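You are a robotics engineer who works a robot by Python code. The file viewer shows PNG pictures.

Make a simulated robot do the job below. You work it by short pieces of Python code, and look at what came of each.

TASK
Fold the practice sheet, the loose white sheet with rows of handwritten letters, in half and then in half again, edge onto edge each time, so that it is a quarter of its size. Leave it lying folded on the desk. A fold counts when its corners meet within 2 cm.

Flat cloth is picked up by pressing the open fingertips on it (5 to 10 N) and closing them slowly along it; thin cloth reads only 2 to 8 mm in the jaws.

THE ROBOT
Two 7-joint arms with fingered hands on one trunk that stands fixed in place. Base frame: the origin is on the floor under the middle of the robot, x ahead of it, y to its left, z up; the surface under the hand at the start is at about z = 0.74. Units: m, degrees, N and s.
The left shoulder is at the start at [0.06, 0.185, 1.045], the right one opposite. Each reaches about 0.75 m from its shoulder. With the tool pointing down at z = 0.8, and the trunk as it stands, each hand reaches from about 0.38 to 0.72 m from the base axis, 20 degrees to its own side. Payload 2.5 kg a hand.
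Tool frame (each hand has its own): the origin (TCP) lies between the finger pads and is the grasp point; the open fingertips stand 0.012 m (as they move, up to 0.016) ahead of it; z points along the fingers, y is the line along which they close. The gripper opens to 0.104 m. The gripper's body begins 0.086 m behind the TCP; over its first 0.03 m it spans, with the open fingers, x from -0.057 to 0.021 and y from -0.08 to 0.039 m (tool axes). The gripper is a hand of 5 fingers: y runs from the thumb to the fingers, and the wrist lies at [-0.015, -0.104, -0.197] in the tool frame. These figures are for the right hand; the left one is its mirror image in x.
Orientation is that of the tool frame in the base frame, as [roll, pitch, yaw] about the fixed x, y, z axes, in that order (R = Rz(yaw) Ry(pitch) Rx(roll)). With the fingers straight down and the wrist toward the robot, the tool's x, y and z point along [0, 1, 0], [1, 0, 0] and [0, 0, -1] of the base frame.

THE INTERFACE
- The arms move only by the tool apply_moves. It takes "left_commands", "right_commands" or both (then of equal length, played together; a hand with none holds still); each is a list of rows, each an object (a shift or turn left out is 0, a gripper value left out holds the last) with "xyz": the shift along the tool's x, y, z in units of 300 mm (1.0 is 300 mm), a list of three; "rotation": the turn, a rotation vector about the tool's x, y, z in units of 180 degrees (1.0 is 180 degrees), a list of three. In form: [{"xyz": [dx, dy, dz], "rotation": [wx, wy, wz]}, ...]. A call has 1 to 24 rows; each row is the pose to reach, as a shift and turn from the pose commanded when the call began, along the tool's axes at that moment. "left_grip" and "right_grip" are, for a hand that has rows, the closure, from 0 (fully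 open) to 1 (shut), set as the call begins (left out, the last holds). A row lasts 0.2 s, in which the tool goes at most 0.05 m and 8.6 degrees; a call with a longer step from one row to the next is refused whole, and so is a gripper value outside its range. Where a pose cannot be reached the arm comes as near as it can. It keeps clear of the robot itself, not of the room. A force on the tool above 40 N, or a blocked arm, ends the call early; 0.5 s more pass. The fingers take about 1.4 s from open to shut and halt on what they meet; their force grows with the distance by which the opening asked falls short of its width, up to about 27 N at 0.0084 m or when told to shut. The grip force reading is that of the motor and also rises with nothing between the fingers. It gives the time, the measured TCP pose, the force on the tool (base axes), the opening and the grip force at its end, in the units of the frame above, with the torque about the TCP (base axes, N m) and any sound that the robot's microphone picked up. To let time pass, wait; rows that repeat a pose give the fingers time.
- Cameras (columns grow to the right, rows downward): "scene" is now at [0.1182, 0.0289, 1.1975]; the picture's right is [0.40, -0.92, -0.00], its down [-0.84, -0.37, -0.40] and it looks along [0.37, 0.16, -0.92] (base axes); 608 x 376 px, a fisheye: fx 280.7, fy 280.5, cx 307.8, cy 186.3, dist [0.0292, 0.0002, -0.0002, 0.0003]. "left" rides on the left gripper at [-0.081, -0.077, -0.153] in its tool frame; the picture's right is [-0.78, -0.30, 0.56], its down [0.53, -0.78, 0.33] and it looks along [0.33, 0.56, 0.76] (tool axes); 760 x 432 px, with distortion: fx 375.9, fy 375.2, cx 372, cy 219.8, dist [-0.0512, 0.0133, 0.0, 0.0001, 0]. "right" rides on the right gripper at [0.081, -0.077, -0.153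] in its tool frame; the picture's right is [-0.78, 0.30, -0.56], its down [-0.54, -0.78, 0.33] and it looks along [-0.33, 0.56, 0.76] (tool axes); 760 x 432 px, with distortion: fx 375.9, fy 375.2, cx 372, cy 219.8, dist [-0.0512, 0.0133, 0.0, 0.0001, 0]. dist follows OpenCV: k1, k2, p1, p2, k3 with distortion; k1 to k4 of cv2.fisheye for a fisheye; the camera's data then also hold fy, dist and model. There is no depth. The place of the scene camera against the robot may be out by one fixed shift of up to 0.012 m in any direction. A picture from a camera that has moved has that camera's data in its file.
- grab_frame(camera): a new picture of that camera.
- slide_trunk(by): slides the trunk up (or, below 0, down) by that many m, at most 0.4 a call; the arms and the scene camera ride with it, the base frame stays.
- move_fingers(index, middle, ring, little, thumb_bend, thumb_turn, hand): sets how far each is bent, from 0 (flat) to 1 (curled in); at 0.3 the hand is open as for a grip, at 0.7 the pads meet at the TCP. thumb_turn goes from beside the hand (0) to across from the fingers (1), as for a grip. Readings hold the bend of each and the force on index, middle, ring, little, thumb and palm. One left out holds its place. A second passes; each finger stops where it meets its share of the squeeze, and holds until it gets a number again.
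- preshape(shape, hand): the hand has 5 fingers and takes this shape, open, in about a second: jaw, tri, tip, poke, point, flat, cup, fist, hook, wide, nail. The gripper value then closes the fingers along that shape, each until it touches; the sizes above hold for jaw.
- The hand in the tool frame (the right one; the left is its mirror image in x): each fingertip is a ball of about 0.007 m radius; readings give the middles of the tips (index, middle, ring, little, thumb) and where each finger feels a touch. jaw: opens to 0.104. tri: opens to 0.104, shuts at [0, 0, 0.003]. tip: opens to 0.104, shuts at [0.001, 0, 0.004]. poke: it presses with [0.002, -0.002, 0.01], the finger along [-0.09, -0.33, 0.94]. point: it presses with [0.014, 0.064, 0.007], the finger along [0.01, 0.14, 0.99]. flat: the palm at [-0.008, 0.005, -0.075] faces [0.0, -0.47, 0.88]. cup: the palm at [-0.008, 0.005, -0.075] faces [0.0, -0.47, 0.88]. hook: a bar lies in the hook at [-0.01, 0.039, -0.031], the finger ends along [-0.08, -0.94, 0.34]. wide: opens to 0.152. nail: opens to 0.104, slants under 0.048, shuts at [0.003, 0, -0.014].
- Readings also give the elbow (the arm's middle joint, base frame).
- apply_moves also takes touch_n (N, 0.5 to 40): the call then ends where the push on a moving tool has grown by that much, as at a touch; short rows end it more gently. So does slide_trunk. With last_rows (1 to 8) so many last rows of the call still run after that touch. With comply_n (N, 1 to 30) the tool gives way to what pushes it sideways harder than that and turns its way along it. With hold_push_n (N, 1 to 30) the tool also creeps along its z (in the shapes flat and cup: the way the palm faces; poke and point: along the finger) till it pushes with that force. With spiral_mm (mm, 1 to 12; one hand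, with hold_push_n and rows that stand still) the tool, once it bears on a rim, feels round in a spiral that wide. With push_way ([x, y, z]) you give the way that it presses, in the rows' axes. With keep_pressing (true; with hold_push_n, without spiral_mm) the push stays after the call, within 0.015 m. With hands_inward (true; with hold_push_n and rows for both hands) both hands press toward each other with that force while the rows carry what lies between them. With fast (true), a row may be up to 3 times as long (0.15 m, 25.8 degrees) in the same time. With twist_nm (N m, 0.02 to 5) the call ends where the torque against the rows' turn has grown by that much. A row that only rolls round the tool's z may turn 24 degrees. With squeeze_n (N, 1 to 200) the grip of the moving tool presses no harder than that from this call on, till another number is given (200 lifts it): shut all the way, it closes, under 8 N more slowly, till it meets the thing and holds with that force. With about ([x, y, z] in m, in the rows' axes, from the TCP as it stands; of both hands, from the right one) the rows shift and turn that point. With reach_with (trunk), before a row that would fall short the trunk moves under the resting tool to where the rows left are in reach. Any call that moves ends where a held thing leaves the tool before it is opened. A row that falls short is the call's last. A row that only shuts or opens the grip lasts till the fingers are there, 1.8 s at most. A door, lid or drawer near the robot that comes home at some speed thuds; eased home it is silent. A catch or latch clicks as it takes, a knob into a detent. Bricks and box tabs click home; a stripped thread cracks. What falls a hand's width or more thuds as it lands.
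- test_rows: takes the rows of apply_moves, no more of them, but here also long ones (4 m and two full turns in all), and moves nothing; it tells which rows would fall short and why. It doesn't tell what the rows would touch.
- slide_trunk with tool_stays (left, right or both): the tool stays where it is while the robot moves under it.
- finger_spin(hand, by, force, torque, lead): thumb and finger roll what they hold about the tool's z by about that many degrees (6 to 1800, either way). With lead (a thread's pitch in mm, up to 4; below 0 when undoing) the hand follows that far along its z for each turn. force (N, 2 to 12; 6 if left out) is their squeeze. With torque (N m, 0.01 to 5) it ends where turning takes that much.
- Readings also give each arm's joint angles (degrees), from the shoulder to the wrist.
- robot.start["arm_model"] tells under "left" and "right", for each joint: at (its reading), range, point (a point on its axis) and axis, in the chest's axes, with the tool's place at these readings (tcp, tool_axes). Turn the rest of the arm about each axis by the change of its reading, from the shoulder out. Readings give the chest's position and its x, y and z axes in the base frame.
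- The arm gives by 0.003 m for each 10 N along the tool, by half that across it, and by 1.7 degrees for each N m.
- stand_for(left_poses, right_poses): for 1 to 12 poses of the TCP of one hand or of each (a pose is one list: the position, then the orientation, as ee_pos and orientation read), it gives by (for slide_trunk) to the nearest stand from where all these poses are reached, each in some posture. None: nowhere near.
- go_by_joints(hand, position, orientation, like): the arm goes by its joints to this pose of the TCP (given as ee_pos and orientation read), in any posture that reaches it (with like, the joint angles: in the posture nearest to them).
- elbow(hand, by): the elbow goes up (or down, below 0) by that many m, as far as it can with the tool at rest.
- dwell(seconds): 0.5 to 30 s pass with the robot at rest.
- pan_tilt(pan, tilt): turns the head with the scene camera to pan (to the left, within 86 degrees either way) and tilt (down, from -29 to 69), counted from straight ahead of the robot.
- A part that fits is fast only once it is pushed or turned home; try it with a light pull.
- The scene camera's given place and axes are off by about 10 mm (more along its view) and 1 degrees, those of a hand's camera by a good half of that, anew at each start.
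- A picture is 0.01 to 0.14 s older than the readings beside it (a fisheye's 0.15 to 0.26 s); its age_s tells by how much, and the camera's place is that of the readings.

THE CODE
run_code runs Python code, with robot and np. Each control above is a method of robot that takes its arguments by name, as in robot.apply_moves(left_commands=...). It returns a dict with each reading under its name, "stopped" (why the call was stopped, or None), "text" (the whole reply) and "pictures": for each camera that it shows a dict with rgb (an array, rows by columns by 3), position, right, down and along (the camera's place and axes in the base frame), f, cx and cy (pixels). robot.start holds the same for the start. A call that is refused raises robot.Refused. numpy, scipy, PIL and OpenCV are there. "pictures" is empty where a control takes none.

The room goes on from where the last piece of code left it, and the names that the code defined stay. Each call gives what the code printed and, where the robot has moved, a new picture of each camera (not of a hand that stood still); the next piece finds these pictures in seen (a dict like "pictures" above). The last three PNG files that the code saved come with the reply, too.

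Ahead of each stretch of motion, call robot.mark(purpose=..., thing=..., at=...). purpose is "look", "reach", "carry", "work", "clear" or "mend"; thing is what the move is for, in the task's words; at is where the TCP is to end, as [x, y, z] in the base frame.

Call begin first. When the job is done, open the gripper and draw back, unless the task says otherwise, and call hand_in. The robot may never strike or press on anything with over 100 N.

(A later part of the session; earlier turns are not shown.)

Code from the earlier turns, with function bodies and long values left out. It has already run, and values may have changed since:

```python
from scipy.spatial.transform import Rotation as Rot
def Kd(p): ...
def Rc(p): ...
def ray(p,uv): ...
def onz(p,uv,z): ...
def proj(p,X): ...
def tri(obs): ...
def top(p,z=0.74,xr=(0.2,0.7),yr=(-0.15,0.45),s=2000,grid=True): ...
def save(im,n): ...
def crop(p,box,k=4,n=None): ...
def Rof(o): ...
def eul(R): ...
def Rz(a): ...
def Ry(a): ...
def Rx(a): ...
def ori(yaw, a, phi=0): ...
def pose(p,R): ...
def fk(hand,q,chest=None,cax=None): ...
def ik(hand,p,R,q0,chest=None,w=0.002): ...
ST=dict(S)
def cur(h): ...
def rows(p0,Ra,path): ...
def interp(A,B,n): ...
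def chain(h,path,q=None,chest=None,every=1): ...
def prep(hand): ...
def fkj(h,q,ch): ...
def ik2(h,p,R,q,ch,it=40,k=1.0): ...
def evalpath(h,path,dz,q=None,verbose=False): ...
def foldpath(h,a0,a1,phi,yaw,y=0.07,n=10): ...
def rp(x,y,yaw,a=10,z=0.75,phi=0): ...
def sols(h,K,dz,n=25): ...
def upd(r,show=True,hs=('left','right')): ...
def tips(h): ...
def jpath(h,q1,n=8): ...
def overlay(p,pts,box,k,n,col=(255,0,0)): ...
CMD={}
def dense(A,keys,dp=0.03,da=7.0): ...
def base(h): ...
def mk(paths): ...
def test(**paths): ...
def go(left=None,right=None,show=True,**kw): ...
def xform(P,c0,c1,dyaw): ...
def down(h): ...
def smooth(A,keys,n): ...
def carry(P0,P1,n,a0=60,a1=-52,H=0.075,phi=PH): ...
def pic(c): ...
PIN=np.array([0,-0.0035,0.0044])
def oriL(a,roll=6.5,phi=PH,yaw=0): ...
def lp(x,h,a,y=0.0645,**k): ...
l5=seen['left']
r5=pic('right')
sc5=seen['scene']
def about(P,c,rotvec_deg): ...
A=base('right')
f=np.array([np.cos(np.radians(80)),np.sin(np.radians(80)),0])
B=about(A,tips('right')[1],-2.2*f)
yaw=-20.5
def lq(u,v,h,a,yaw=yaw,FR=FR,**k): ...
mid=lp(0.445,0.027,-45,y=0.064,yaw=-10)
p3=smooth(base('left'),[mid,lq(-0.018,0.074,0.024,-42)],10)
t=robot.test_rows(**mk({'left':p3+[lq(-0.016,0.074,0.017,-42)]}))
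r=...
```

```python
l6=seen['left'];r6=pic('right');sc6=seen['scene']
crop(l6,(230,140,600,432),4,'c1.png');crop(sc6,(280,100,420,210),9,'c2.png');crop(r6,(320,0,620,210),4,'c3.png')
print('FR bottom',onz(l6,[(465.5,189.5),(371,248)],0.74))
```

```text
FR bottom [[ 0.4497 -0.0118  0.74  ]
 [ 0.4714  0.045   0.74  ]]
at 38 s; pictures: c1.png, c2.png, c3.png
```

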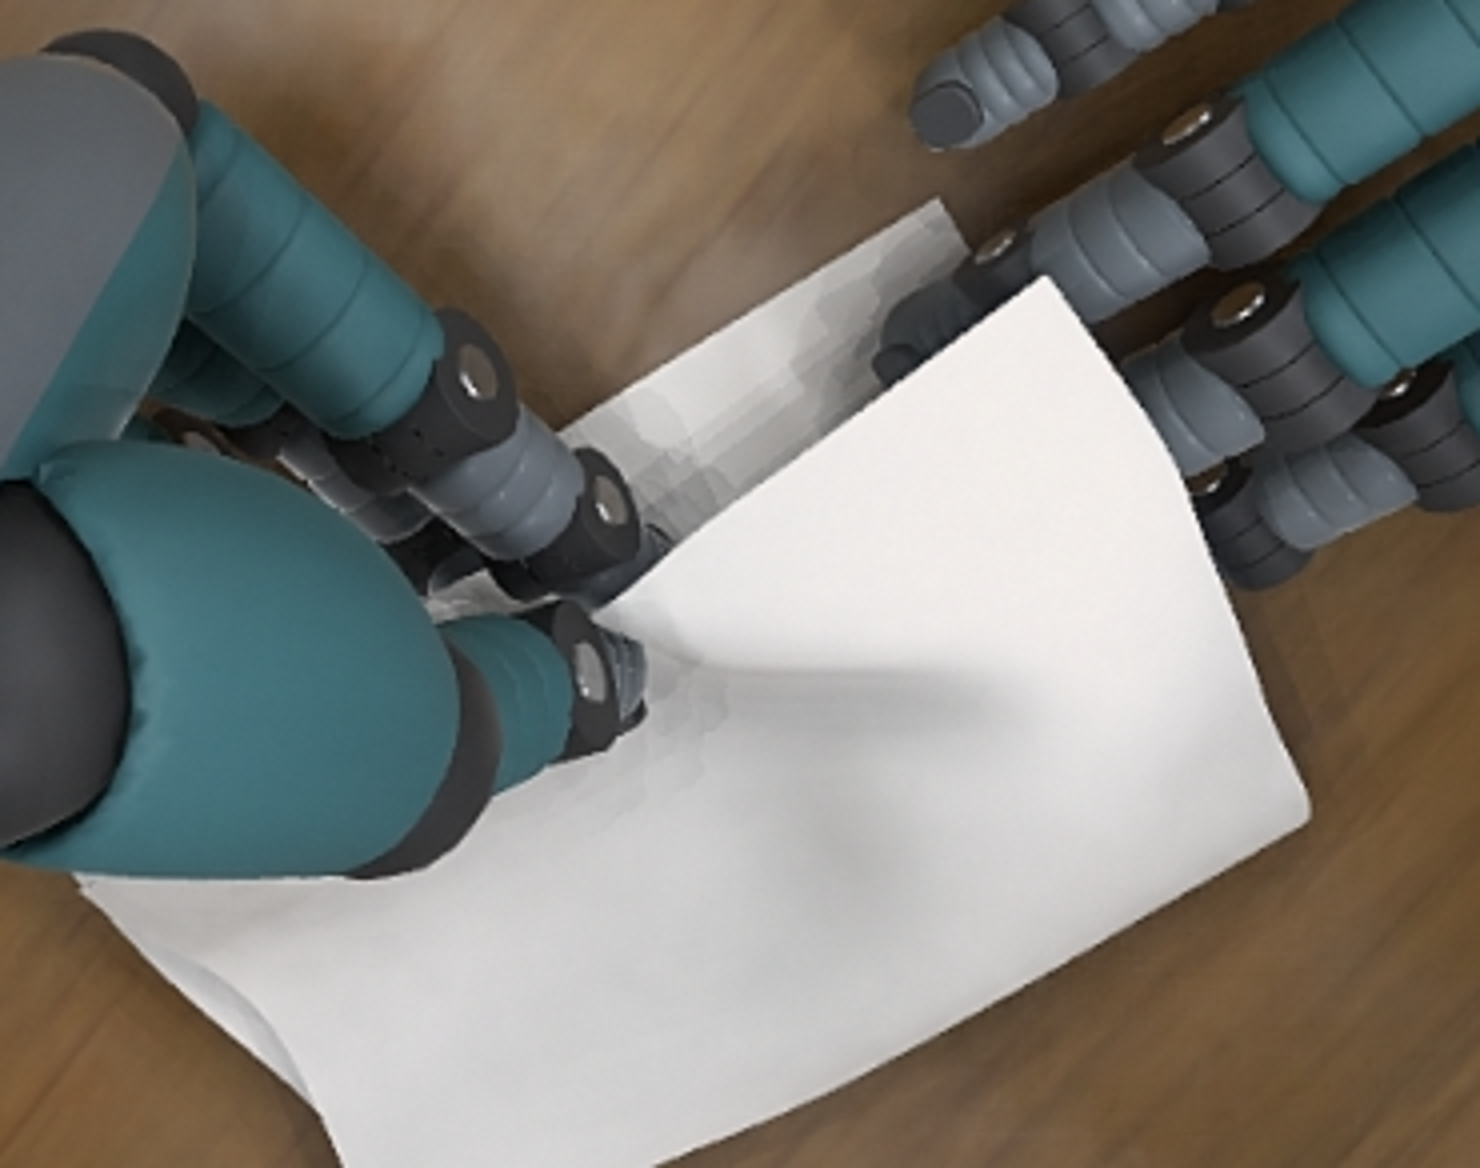

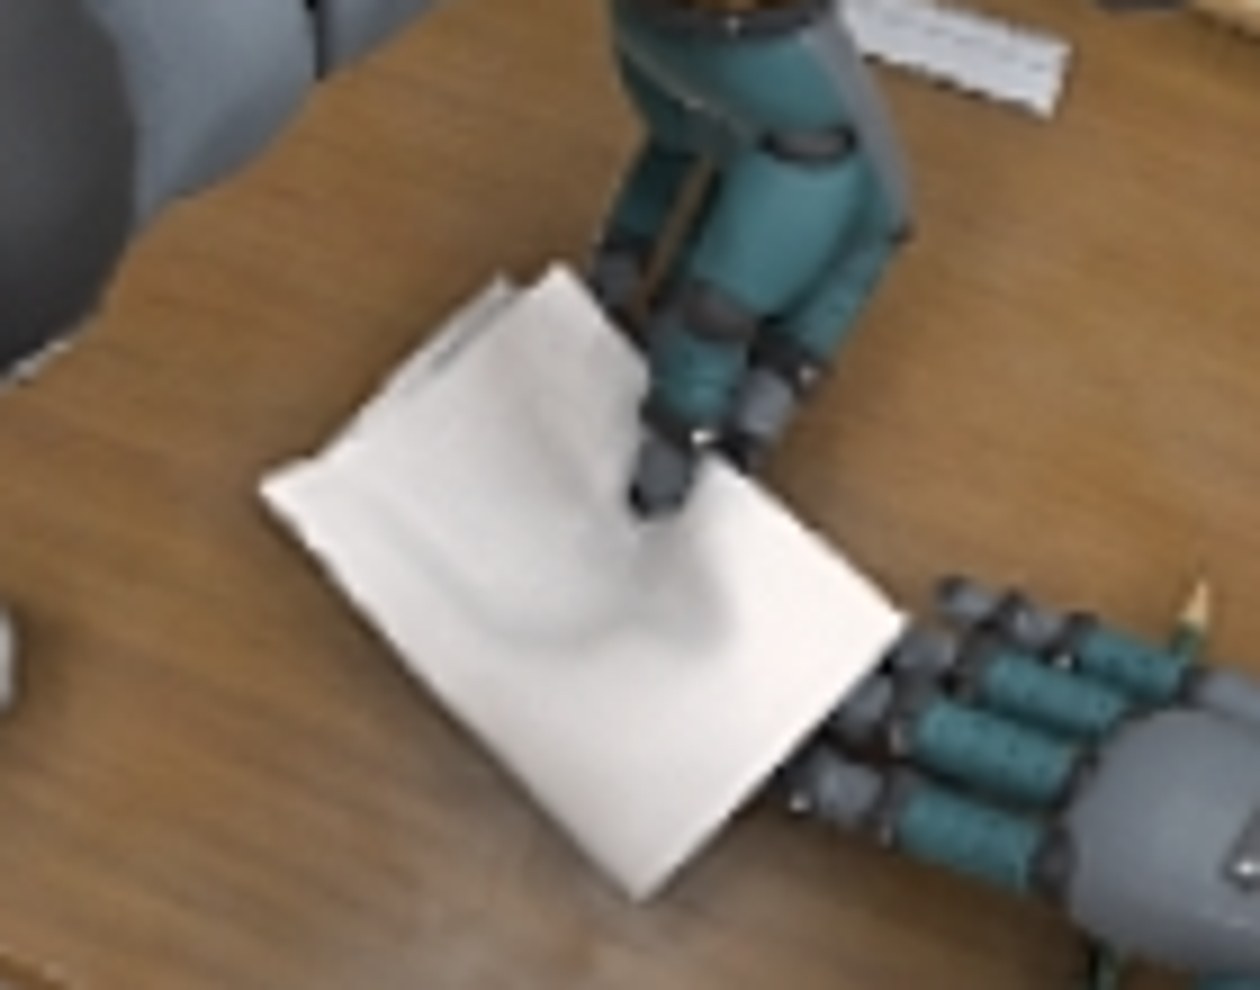

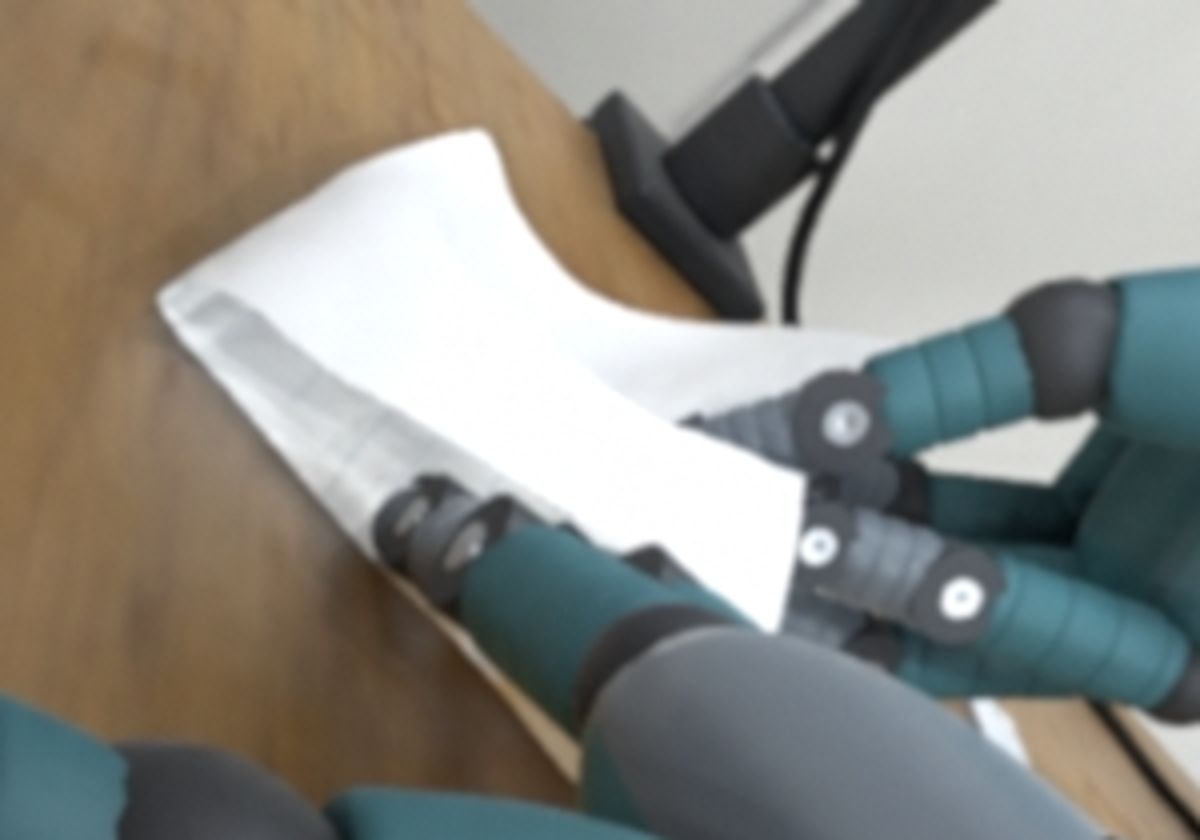

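```python
def c2p(x,y,box,k): return (box[0]+x/k-0.5,box[1]+y/k-0.5)
bs=(280,100);bl=(230,140);br=(320,0)
tR=tri([(l6,c2p(1045,275,bl,4)),(sc6,c2p(908,615,bs,9))]);print('topR',tR)
cR=tri([(l6,c2p(1310,820,bl,4)),(sc6,c2p(642,902,bs,9)),(r6,c2p(158,298,br,4))]);print('crR',cR)
cL=tri([(sc6,c2p(258,488,bs,9)),(r6,c2p(485,130,br,4))]);print('crL',cL)
print('botL',onz(sc6,[c2p(502,273,bs,9)],0.74),'topL',[onz(sc6,[c2p(560,260,bs,9)],z) for z in(0.76,0.77,0.78)])
FR=np.array([0.4497,-0.0118,0.74]);Q=Rz(-20.8)
for n,X in(('topR',tR[0]),('crR',cR[0]),('crL',cL[0]),('botL',onz(sc6,[c2p(502,273,bs,9)],0.74)[0]),('topL77',onz(sc6,[c2p(560,260,bs,9)],0.775)[0])): print(n,Q.T@(X-FR))
```

```text
topR (array([ 0.443 , -0.0085,  0.774 ]), [array([-1.5,  1.8]), array([0.4, 0.1])])
crR (array([0.3544, 0.0267, 0.7426]), [array([-4.6, -2.7]), array([0.2, 1.4]), array([ 3.6, -3.9])])
crL (array([0.4229, 0.1601, 0.7516]), [array([ 0.2, -0.3]), array([-0.7, -0.3])])
botL [[0.5202 0.1285 0.74  ]] topL [array([[0.517, 0.112, 0.76 ]]), array([[0.5099, 0.1105, 0.77  ]]), array([[0.5028, 0.109 , 0.78  ]])]
topR [-0.0074  0.0007  0.034 ]
crR [-0.1028  0.0022  0.0026]
crL [-0.0861  0.1512  0.0116]
botL [0.0161 0.1561 0.    ]
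topL77 [0.0098 0.1338 0.035 ]
at 38 s; pictures: none, as the robot has not moved
```

```python
def plane(p,a,b):
    n=np.cross(*ray(p,[a,b]));return n/np.linalg.norm(n),p['position']
def hit(p,uv,pl):
    v=ray(p,[uv])[0];return p['position']+v*((pl[1]-p['position'])@pl[0])/(v@pl[0])
pl=plane(l6,c2p(80,884,bl,4),c2p(305,1095,bl,4))
for uv in (c2p(502,273,bs,9),c2p(410,362,bs,9),c2p(325,450,bs,9)): print(hit(sc6,uv,pl))
print(onz(l6,[c2p(80,884,bl,4),c2p(305,1095,bl,4)],0.74))
crop(l6,(235,330,375,432),8,'c1.png')
save(top(sc6,0.74,(0.3,0.56),(-0.06,0.2),4000),'t1.png')
```

```text
[0.5023 0.1239 0.7659]
[0.4744 0.1386 0.7519]
[0.4454 0.1509 0.7417]
[[0.4883 0.1442 0.74  ]
 [0.4414 0.1528 0.74  ]]
at 38 s; pictures: c1.png, t1.png
```

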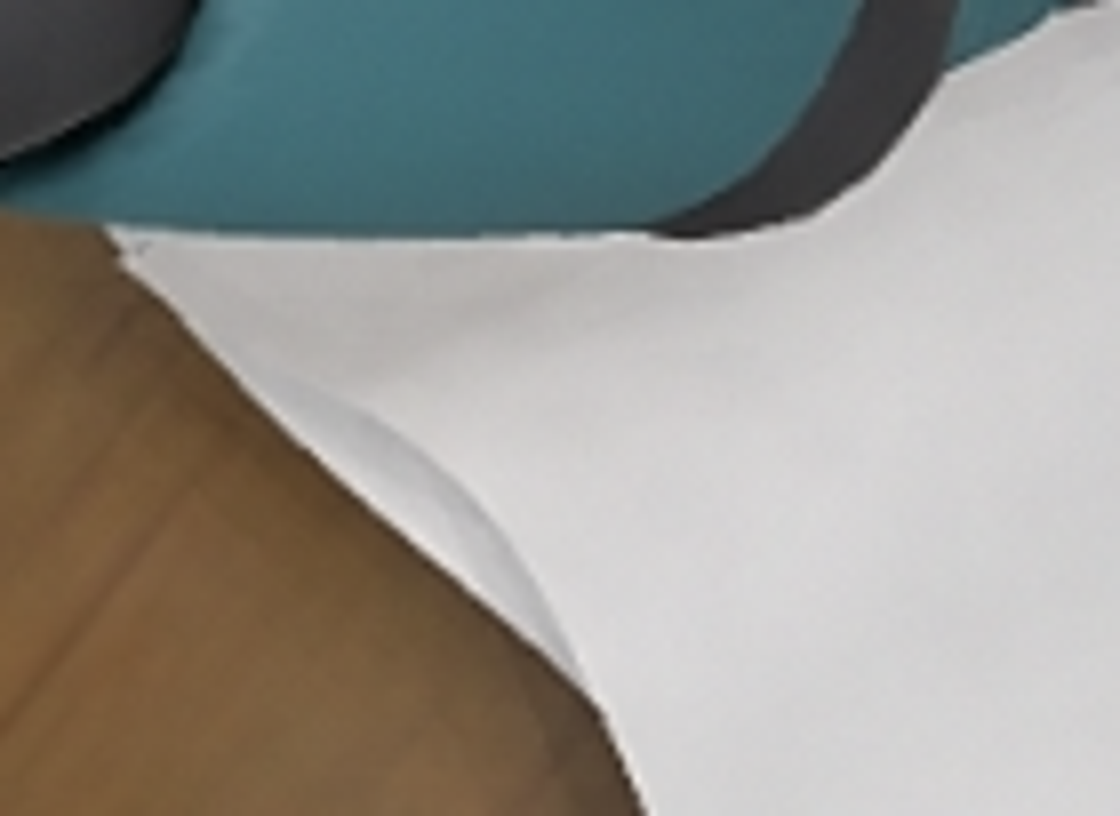

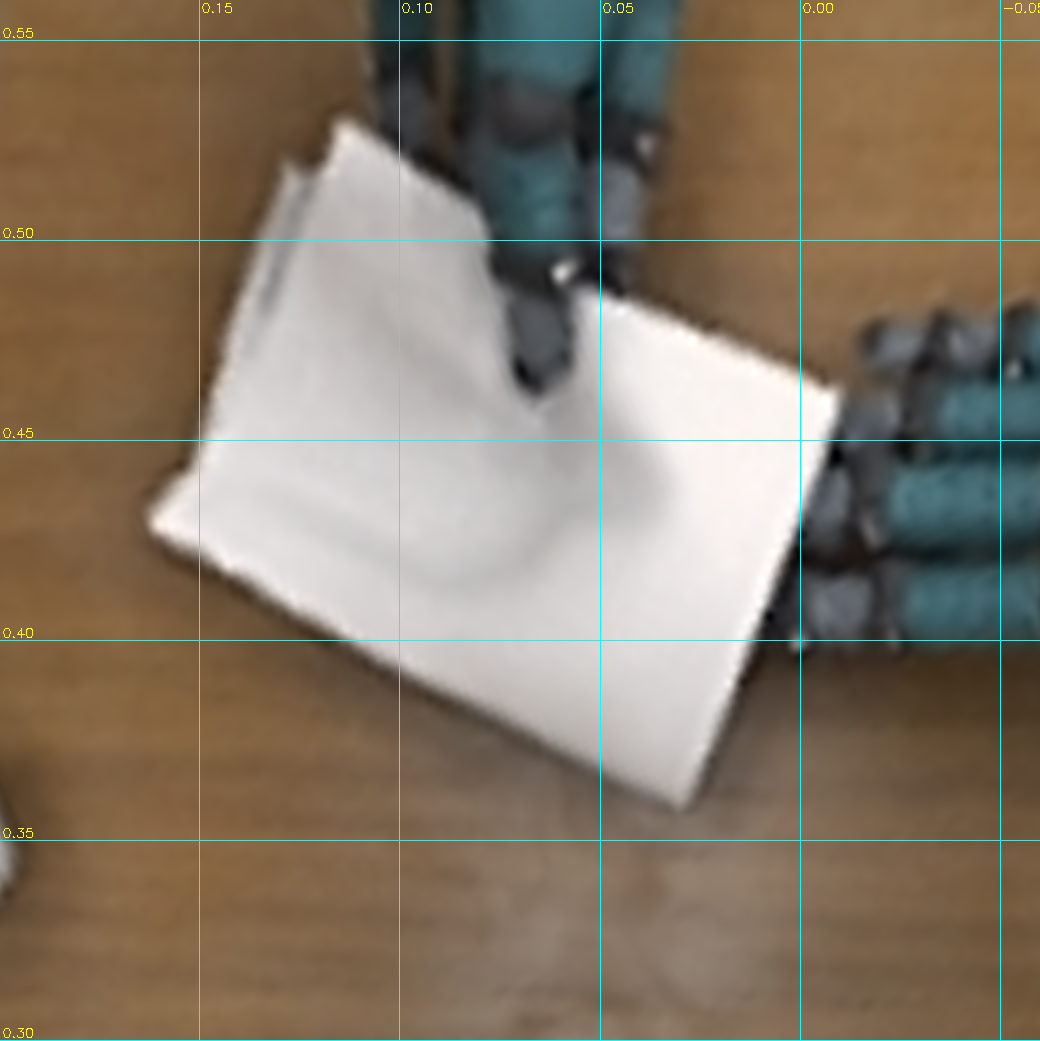

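```python
print('topL',tri([(l6,(250,362.3)),(sc6,c2p(560,260,bs,9))]))
CMD['right']=None
TR=np.array([[0.0103,0.0915,-0.0192],[-0.0108,0.104,-0.0168],[-0.031,0.091,-0.018]])
def rt(x,y,z,yaw,a=9,roll=-2.0,ref=1):
    f=np.array([np.cos(np.radians(yaw)),np.sin(np.radians(yaw)),0])
    R=Rot.from_rotvec(np.radians(roll)*f).as_matrix()@ori(yaw,a);return (np.array([x,y,z])-R@TR[ref],R)
def sh(u,v,FR=FR,yaw=-23): return (FR+Rz(yaw)@np.array([u,v,0]))[:2]
tg=sh(-0.097,0.018);print(tg)
A=base('right')
keys=[rt(0.423,0.018,0.7505,80,a=10),rt(0.417,-0.002,0.7515,79,a=10),rt(0.408,-0.022,0.760,77),rt(0.395,-0.015,0.783,74),rt(*(tg+[0.003,-0.003]),0.785,69,ref=0),rt(*tg,0.775,68,ref=0)]
p4=smooth(A,keys,16)
for p,R in p4: print(np.round(p+R@TR[1],3),end=' ')
test(right=p4)
robot.mark(purpose='reach',thing='first fold of the practice sheet',at=[float(v) for v in rt(*tg,0.749,68,ref=0)[0]])
r=go(right=p4)
print(tips('right'));save(pic('left')['rgb'],'c3.png')
```

```text
topL (array([0.4905, 0.106 , 0.7967]), [array([-1.2,  0.6]), array([0.1, 0.2])])
[0.3674 0.0427]
[0.424 0.019 0.748] [0.422 0.017 0.751] [0.42  0.009 0.752] [ 0.417 -0.003  0.752] [ 0.413 -0.014  0.754] [ 0.409 -0.021  0.759] [ 0.403 -0.023  0.768] [ 0.397 -0.02   0.778] [ 0.394 -0.011  0.786] [0.393 0.002 0.792] [0.394 0.015 0.795] [0.395 0.027 0.795] [0.396 0.036 0.793] [0.395 0.043 0.788] [0.394 0.045 0.781] [0.392 0.047 0.775] every row is in reach
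right fingertips at the last pose, as now bent (base frame): [[0.367, 0.047, 0.768], [0.391, 0.05, 0.767], [0.406, 0.031, 0.767], [0.419, 0.004, 0.78], [0.221, -0.05, 0.813]]
stopped: stopped in row 8 (right hand): the held thing left the tool; the commanded pose is now the measured one t 39.6 chest [0.0039, -0.0011, 1.1696]
right [0.3772, -0.1154, 0.7201] [173.0, 1.7, 167.4] F [1.0, 0.7, -0.3] w 0.1649 g 0.1 ff [0.0, 0.0, 0.1, 0.1, 0.0, 0.0] q [28.8, 48.4, -61.6, 89.7, -87.2, 39.5, 114.8]
[[ 0.3847 -0.0266  0.7494]
 [ 0.409  -0.019   0.7504]
 [ 0.4267 -0.0356  0.7495]
 [ 0.443  -0.0583  0.7652]
 [ 0.2583 -0.144   0.799 ]]
at 40 s; pictures: scene, right, c3.png
```

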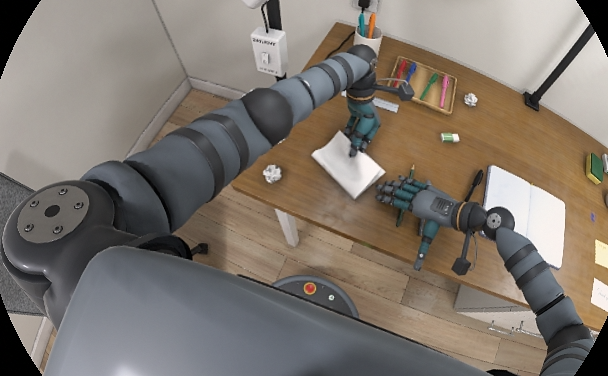

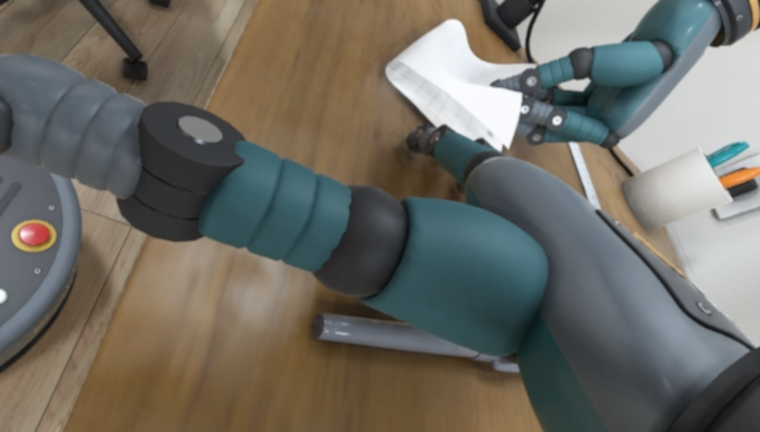

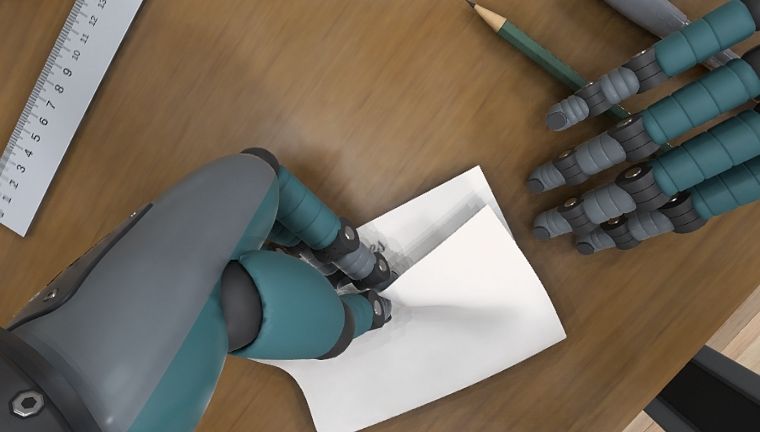

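```python
l7=pic('left');r7=seen['right'];sc7=seen['scene']
crop(l7,(230,140,600,432),4,'c1.png');crop(sc7,(280,100,420,210),9,'c2.png');crop(r7,(360,0,600,180),5,'c3.png');
```

```text
at 40 s; pictures: c1.png, c2.png, c3.png
```

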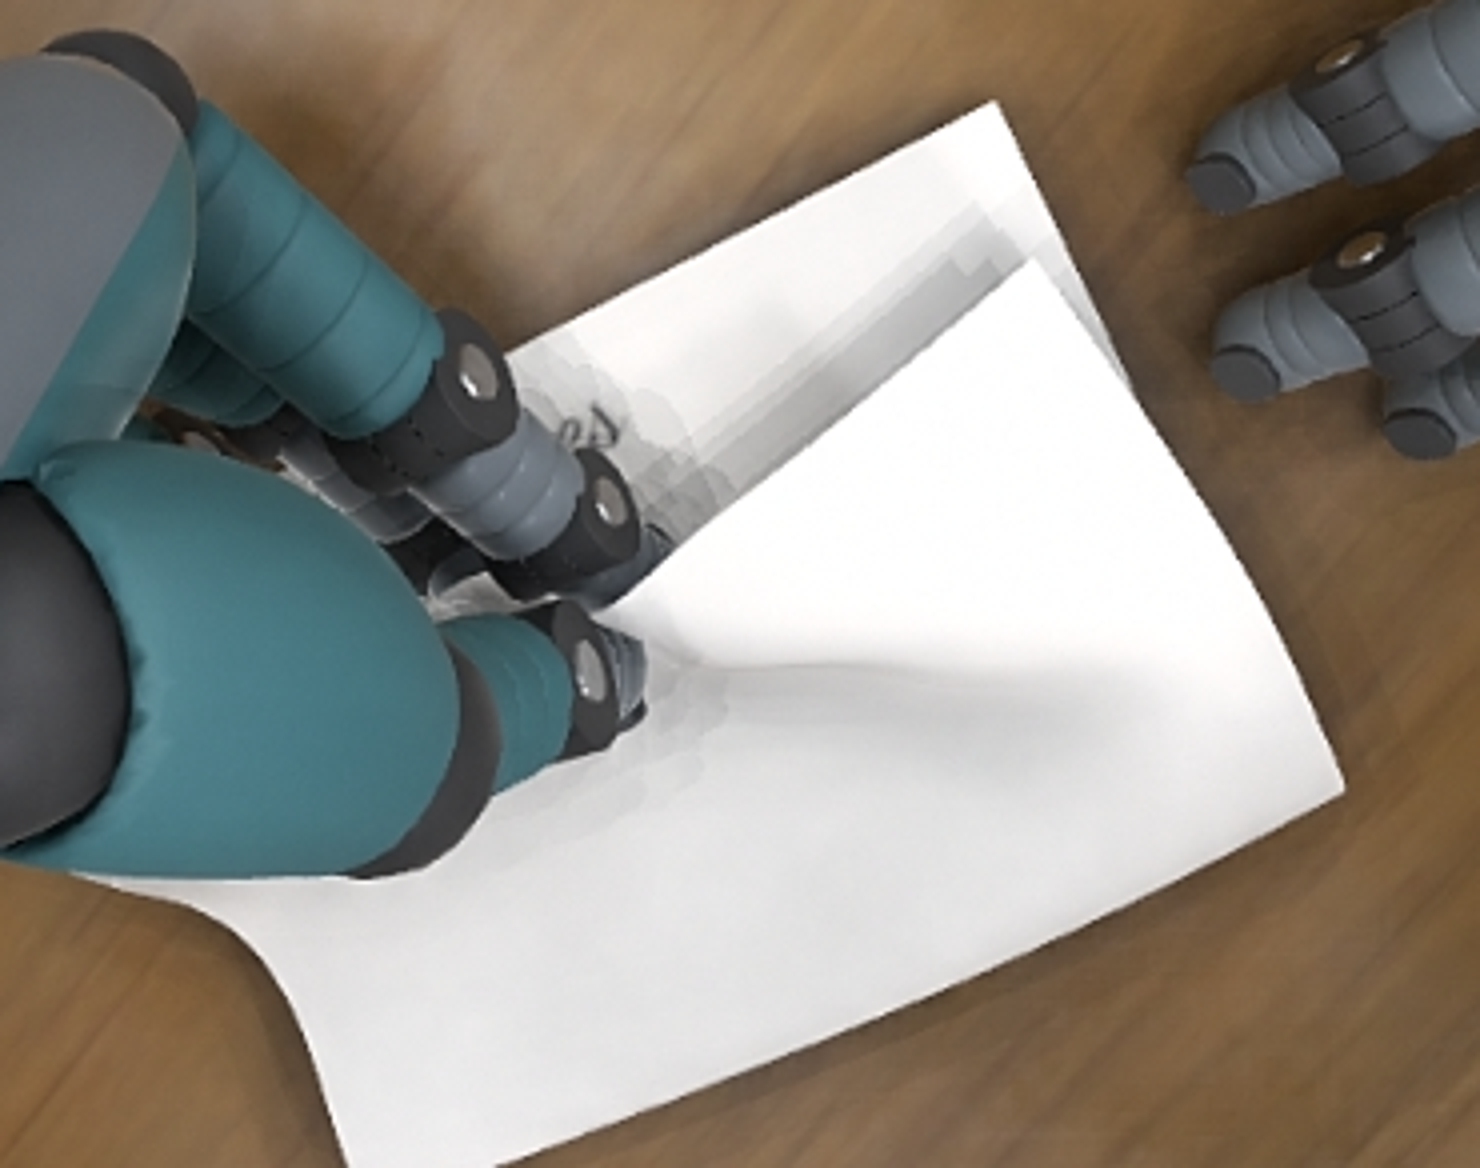

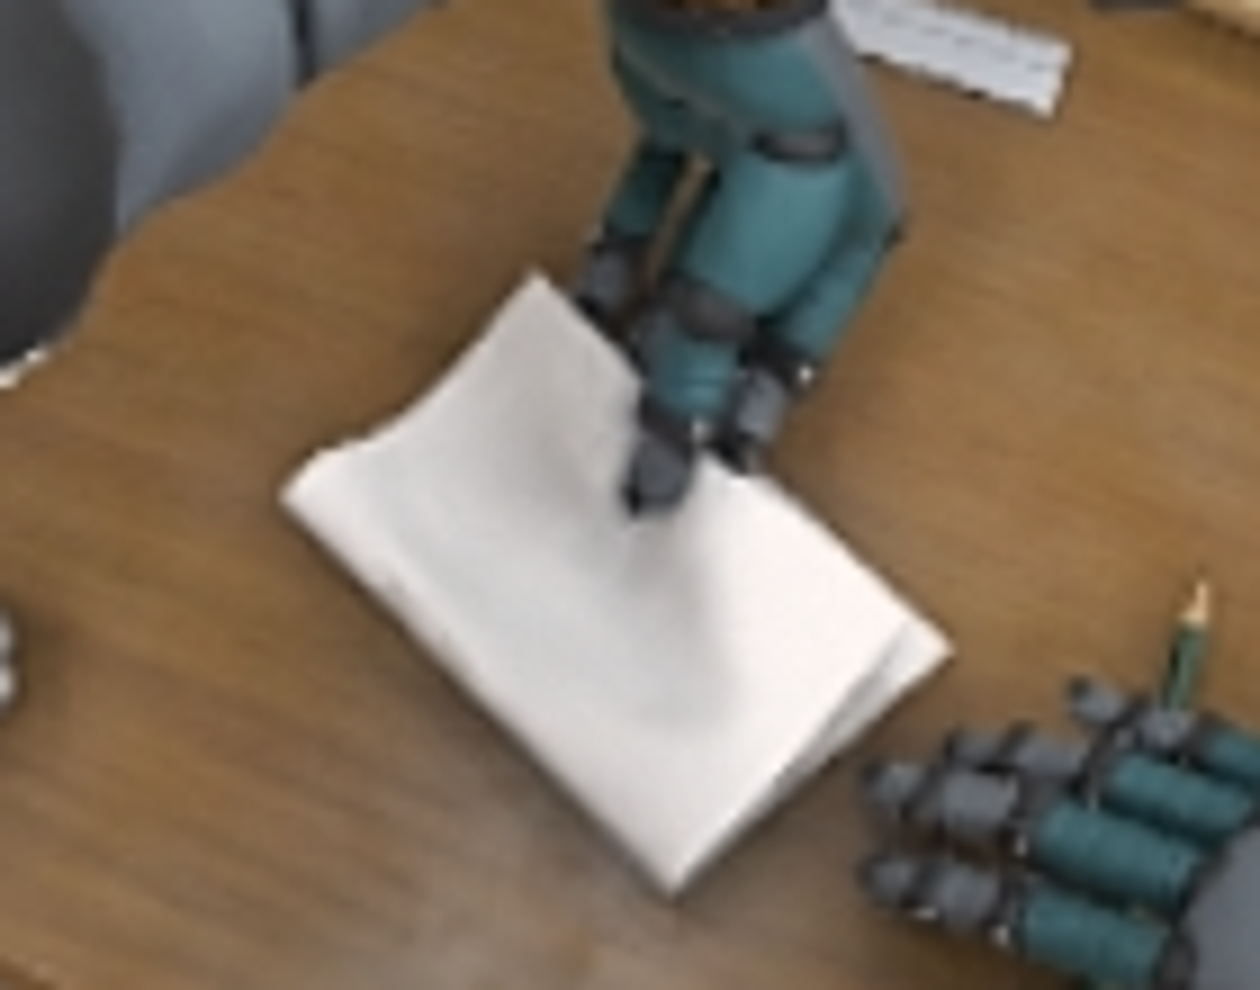

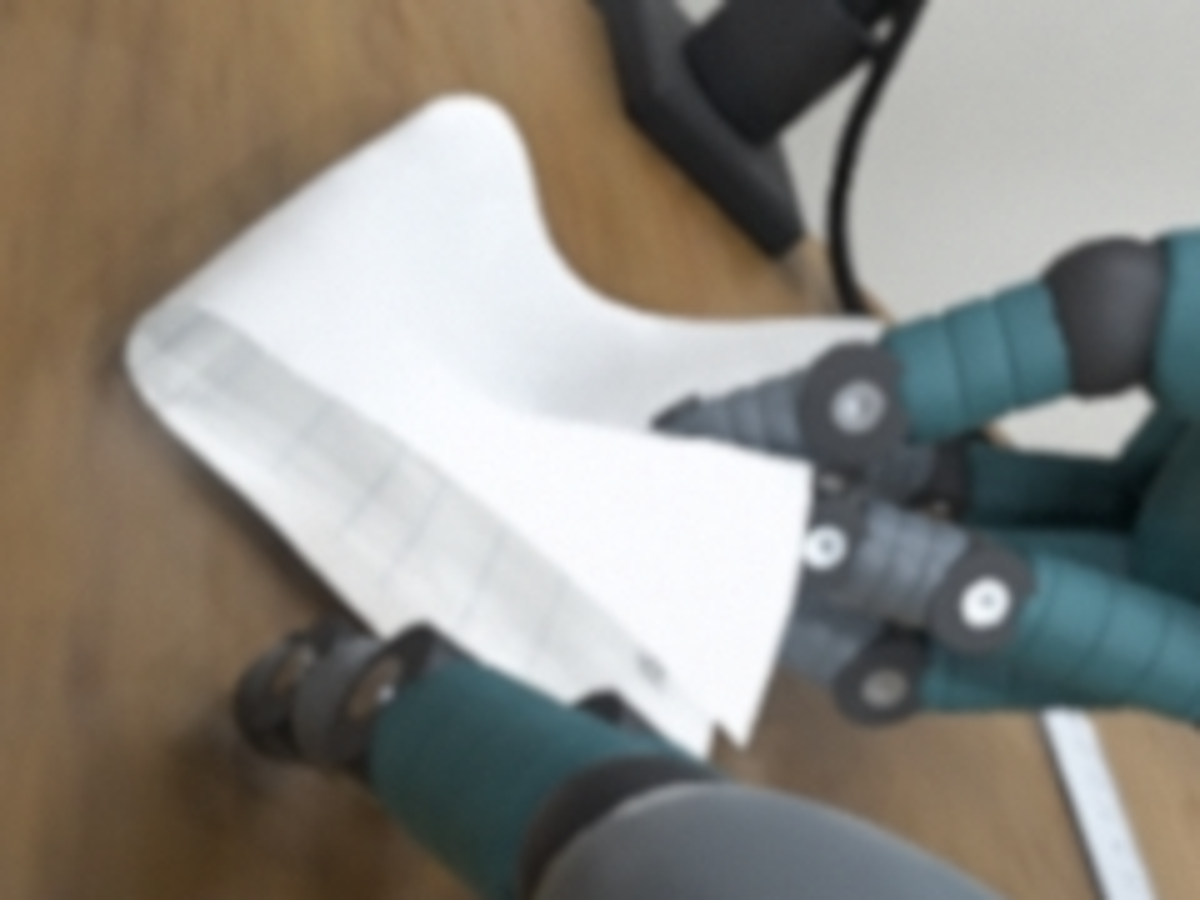

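```python
br=(360,0)
bR=tri([(l7,c2p(995,100,bl,4)),(sc7,c2p(955,652,bs,9))]);print('botR',bR)
tR=tri([(l7,c2p(1035,257,bl,4)),(sc7,c2p(908,615,bs,9)),(r7,c2p(742,748,br,5))]);print('topR',tR)
cR=tri([(l7,c2p(1345,790,bl,4)),(sc7,c2p(675,895,bs,9)),(r7,c2p(127,355,br,5))]);print('crR',cR)
cL=tri([(sc7,c2p(280,495,bs,9)),(r7,c2p(430,105,br,5))]);print('crL',cL)
tL=tri([(sc7,c2p(535,268,bs,9)),(r7,c2p(885,322,br,5))]);print('topL',tL)
e=onz(l7,[c2p(995,100,bl,4),c2p(510,355,bl,4)],0.741);print(e,np.degrees(np.arctan2(*(e[1]-e[0])[:2])))
FR=e[0];Q=Rz(-np.degrees(np.arctan2(*(e[1]-e[0])[:2])))
for n,X in(('topR',tR[0]),('crR',cR[0]),('crL',cL[0]),('topL',tL[0]),('pinch',cur('left')[0]+cur('left')[1]@PIN)): print(n,Q.T@(X-FR))
```

```text
botR (array([ 0.454 , -0.0239,  0.7476]), [array([-0.2,  0.3]), array([0.1, 0. ])])
topR (array([ 0.4457, -0.0096,  0.7667]), [array([-5. , -3.2]), array([0.5, 1.1]), array([ 0.9, -4. ])])
crR (array([0.358 , 0.0197, 0.7461]), [array([-6.4, -6.3]), array([0.2, 1.7]), array([ 3.5, -6.9])])
crL (array([0.4262, 0.1563, 0.743 ]), [array([-0.3,  0.5]), array([1.3, 0.5])])
topL (array([0.4969, 0.1139, 0.7816]), [array([-0.,  0.]), array([0., 0.])])
[[ 0.4526 -0.0251  0.741 ]
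 [ 0.4838  0.0416  0.741 ]] 25.088332780958975
topR [-0.0128  0.011   0.0257]
crR [-0.1046  0.0005  0.0051]
crL [-0.1008  0.1531  0.002 ]
topL [-0.0187  0.1447  0.0406]
pinch [-0.0324  0.0793  0.023 ]
at 40 s; pictures: none, as the robot has not moved
```

```python
FR=np.array([0.4526,-0.0251,0.74]);SY=-25.1
def sh(u,v): return (FR+Rz(SY)@np.array([u,v,0]))[:2]
def uv(X): return (np.array(X)-FR)@Rz(SY)
pc=base('left')[0]+base('left')[1]@PIN;print(pc)
Lp=lp(pc[0],0.0125,-36,y=pc[1],yaw=-22)
print(Lp[0]+np.array(ST['left_fingertips'])@Lp[1].T)
keys=[rt(0.404,-0.016,0.772,75),rt(*sh(-0.068,0.025),0.783,70),rt(*sh(-0.067,0.047),0.778,66),rt(*sh(-0.066,0.05),0.757,65)]
pR=smooth(base('right'),keys,14)
pL=interp(base('left'),Lp,7)
test(left=pL,right=pR)
robot.mark(purpose='mend',thing='practice sheet, lining up the first fold',at=[float(v) for v in pR[-1][0]])
r=go(left=pL,right=pR)
print(uv(tips('left')),uv(tips('right')),ST.get('left_touch'))
```

```text
[0.4571 0.0606 0.764 ]
[[0.4589 0.0531 0.7516]
 [0.4665 0.0683 0.7443]
 [0.4702 0.085  0.7469]
 [0.4851 0.0977 0.7521]
 [0.4589 0.0659 0.754 ]]
every row is in reach
left fingertips at the last pose, as now bent (base frame): [[0.457, 0.052, 0.753], [0.465, 0.067, 0.745], [0.469, 0.083, 0.748], [0.483, 0.097, 0.753], [0.457, 0.064, 0.755]]
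right fingertips at the last pose, as now bent (base frame): [[0.388, 0.046, 0.755], [0.414, 0.048, 0.756], [0.426, 0.028, 0.756], [0.439, 0.002, 0.771], [0.238, -0.042, 0.799]]
stopped: None t 43.4 chest [0.0036, -0.0003, 1.1698]
left [0.4622, 0.0593, 0.7567] [-142.8, 13.5, 70.3] F [-0.7, 0.9, 6.2] w 0.0003 g 5.9 ff [0.0, 3.5, 0.0, 0.1, 0.0, 0.0] q [50.5, 5.5, -41.9, 43.3, 47.9, -83.9, 1.9]
right [0.3635, -0.0404, 0.7223] [171.1, 2.3, 154.9] F [0.2, 0.4, 1.1] w 0.165 g 0.1 ff [0.0, 0.0, 0.0, 0.0, 0.0, 0.0] q [20.1, 40.3, -58.6, 100.6, -126.4, 33.9, 155.7]
[[-0.028   0.0739  0.0162]
 [-0.0279  0.0898  0.0082]
 [-0.0312  0.1074  0.0097]
 [-0.0231  0.1252  0.0148]
 [-0.0334  0.0846  0.0165]] [[-0.0865  0.0364  0.0154]
 [-0.0646  0.0483  0.0161]
 [-0.0438  0.0361  0.0167]
 [-0.023   0.017   0.0303]
 [-0.1847 -0.1082  0.0582]] [None, [0.0133, 0.0216, 0.0005], None, None, None]
at 43 s; pictures: scene, right, left
```

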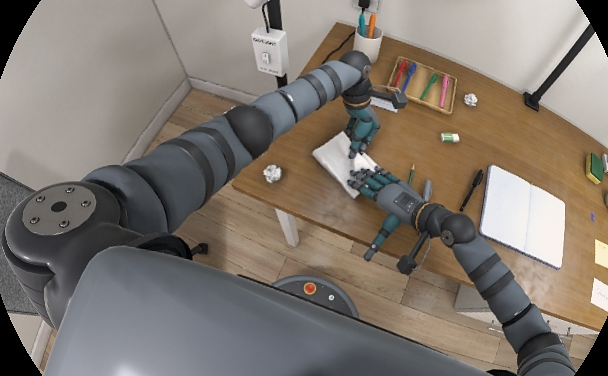

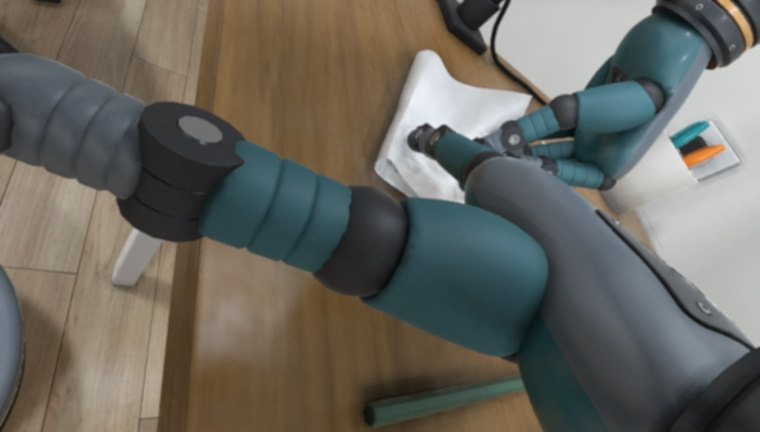

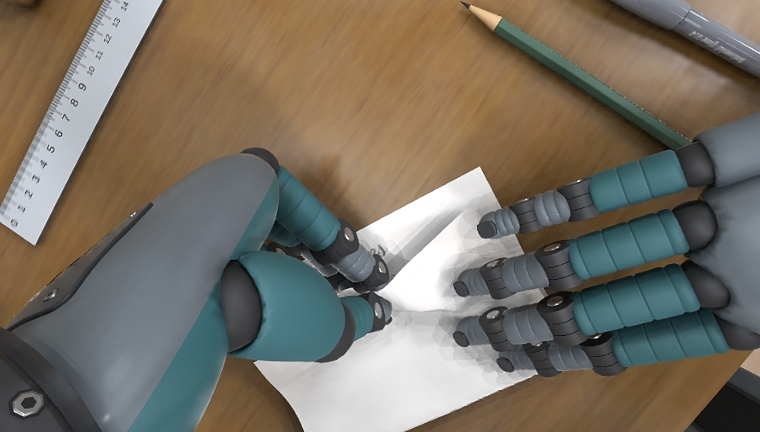

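```python
r=upd(robot.move_fingers(thumb_bend=0.52,hand='left'))
print(uv(tips('left')),ST.get('left_touch'))
l8=pic('left');r8=pic('right');sc8=pic('scene')
crop(l8,(230,140,600,432),4,'c1.png');crop(sc8,(280,100,420,210),9,'c2.png');crop(r8,(340,30,580,210),5,'c3.png');
```

```text
stopped: None t 44.8 chest [0.0049, -0.0006, 1.1691]
left [0.461, 0.0593, 0.7538] [-142.9, 13.6, 70.4] F [0.3, -0.8, 1.4] w 0.0029 g 0.1 ff [0.0, 0.7, 0.0, 0.0, 0.0, 0.0] q [50.2, 5.7, -41.9, 43.7, 47.9, -83.9, 2.0]
right [0.3631, -0.0407, 0.7219] [171.1, 2.3, 155.0] F [0.4, 0.2, 1.0] w 0.165 g 0.1 ff [0.0, 0.0, 0.0, 0.0, 0.1, 0.1] q [20.1, 40.3, -58.6, 100.7, -126.4, 34.0, 155.7]
[[-0.0335  0.0759  0.0182]
 [-0.0302  0.0904  0.0087]
 [-0.0323  0.1068  0.0067]
 [-0.0243  0.1247  0.0119]
 [-0.0488  0.0824  0.0237]] [None, [0.013, 0.0203, -0.0002], None, None, None]
at 45 s; pictures: scene, c1.png, c2.png, c3.png
```

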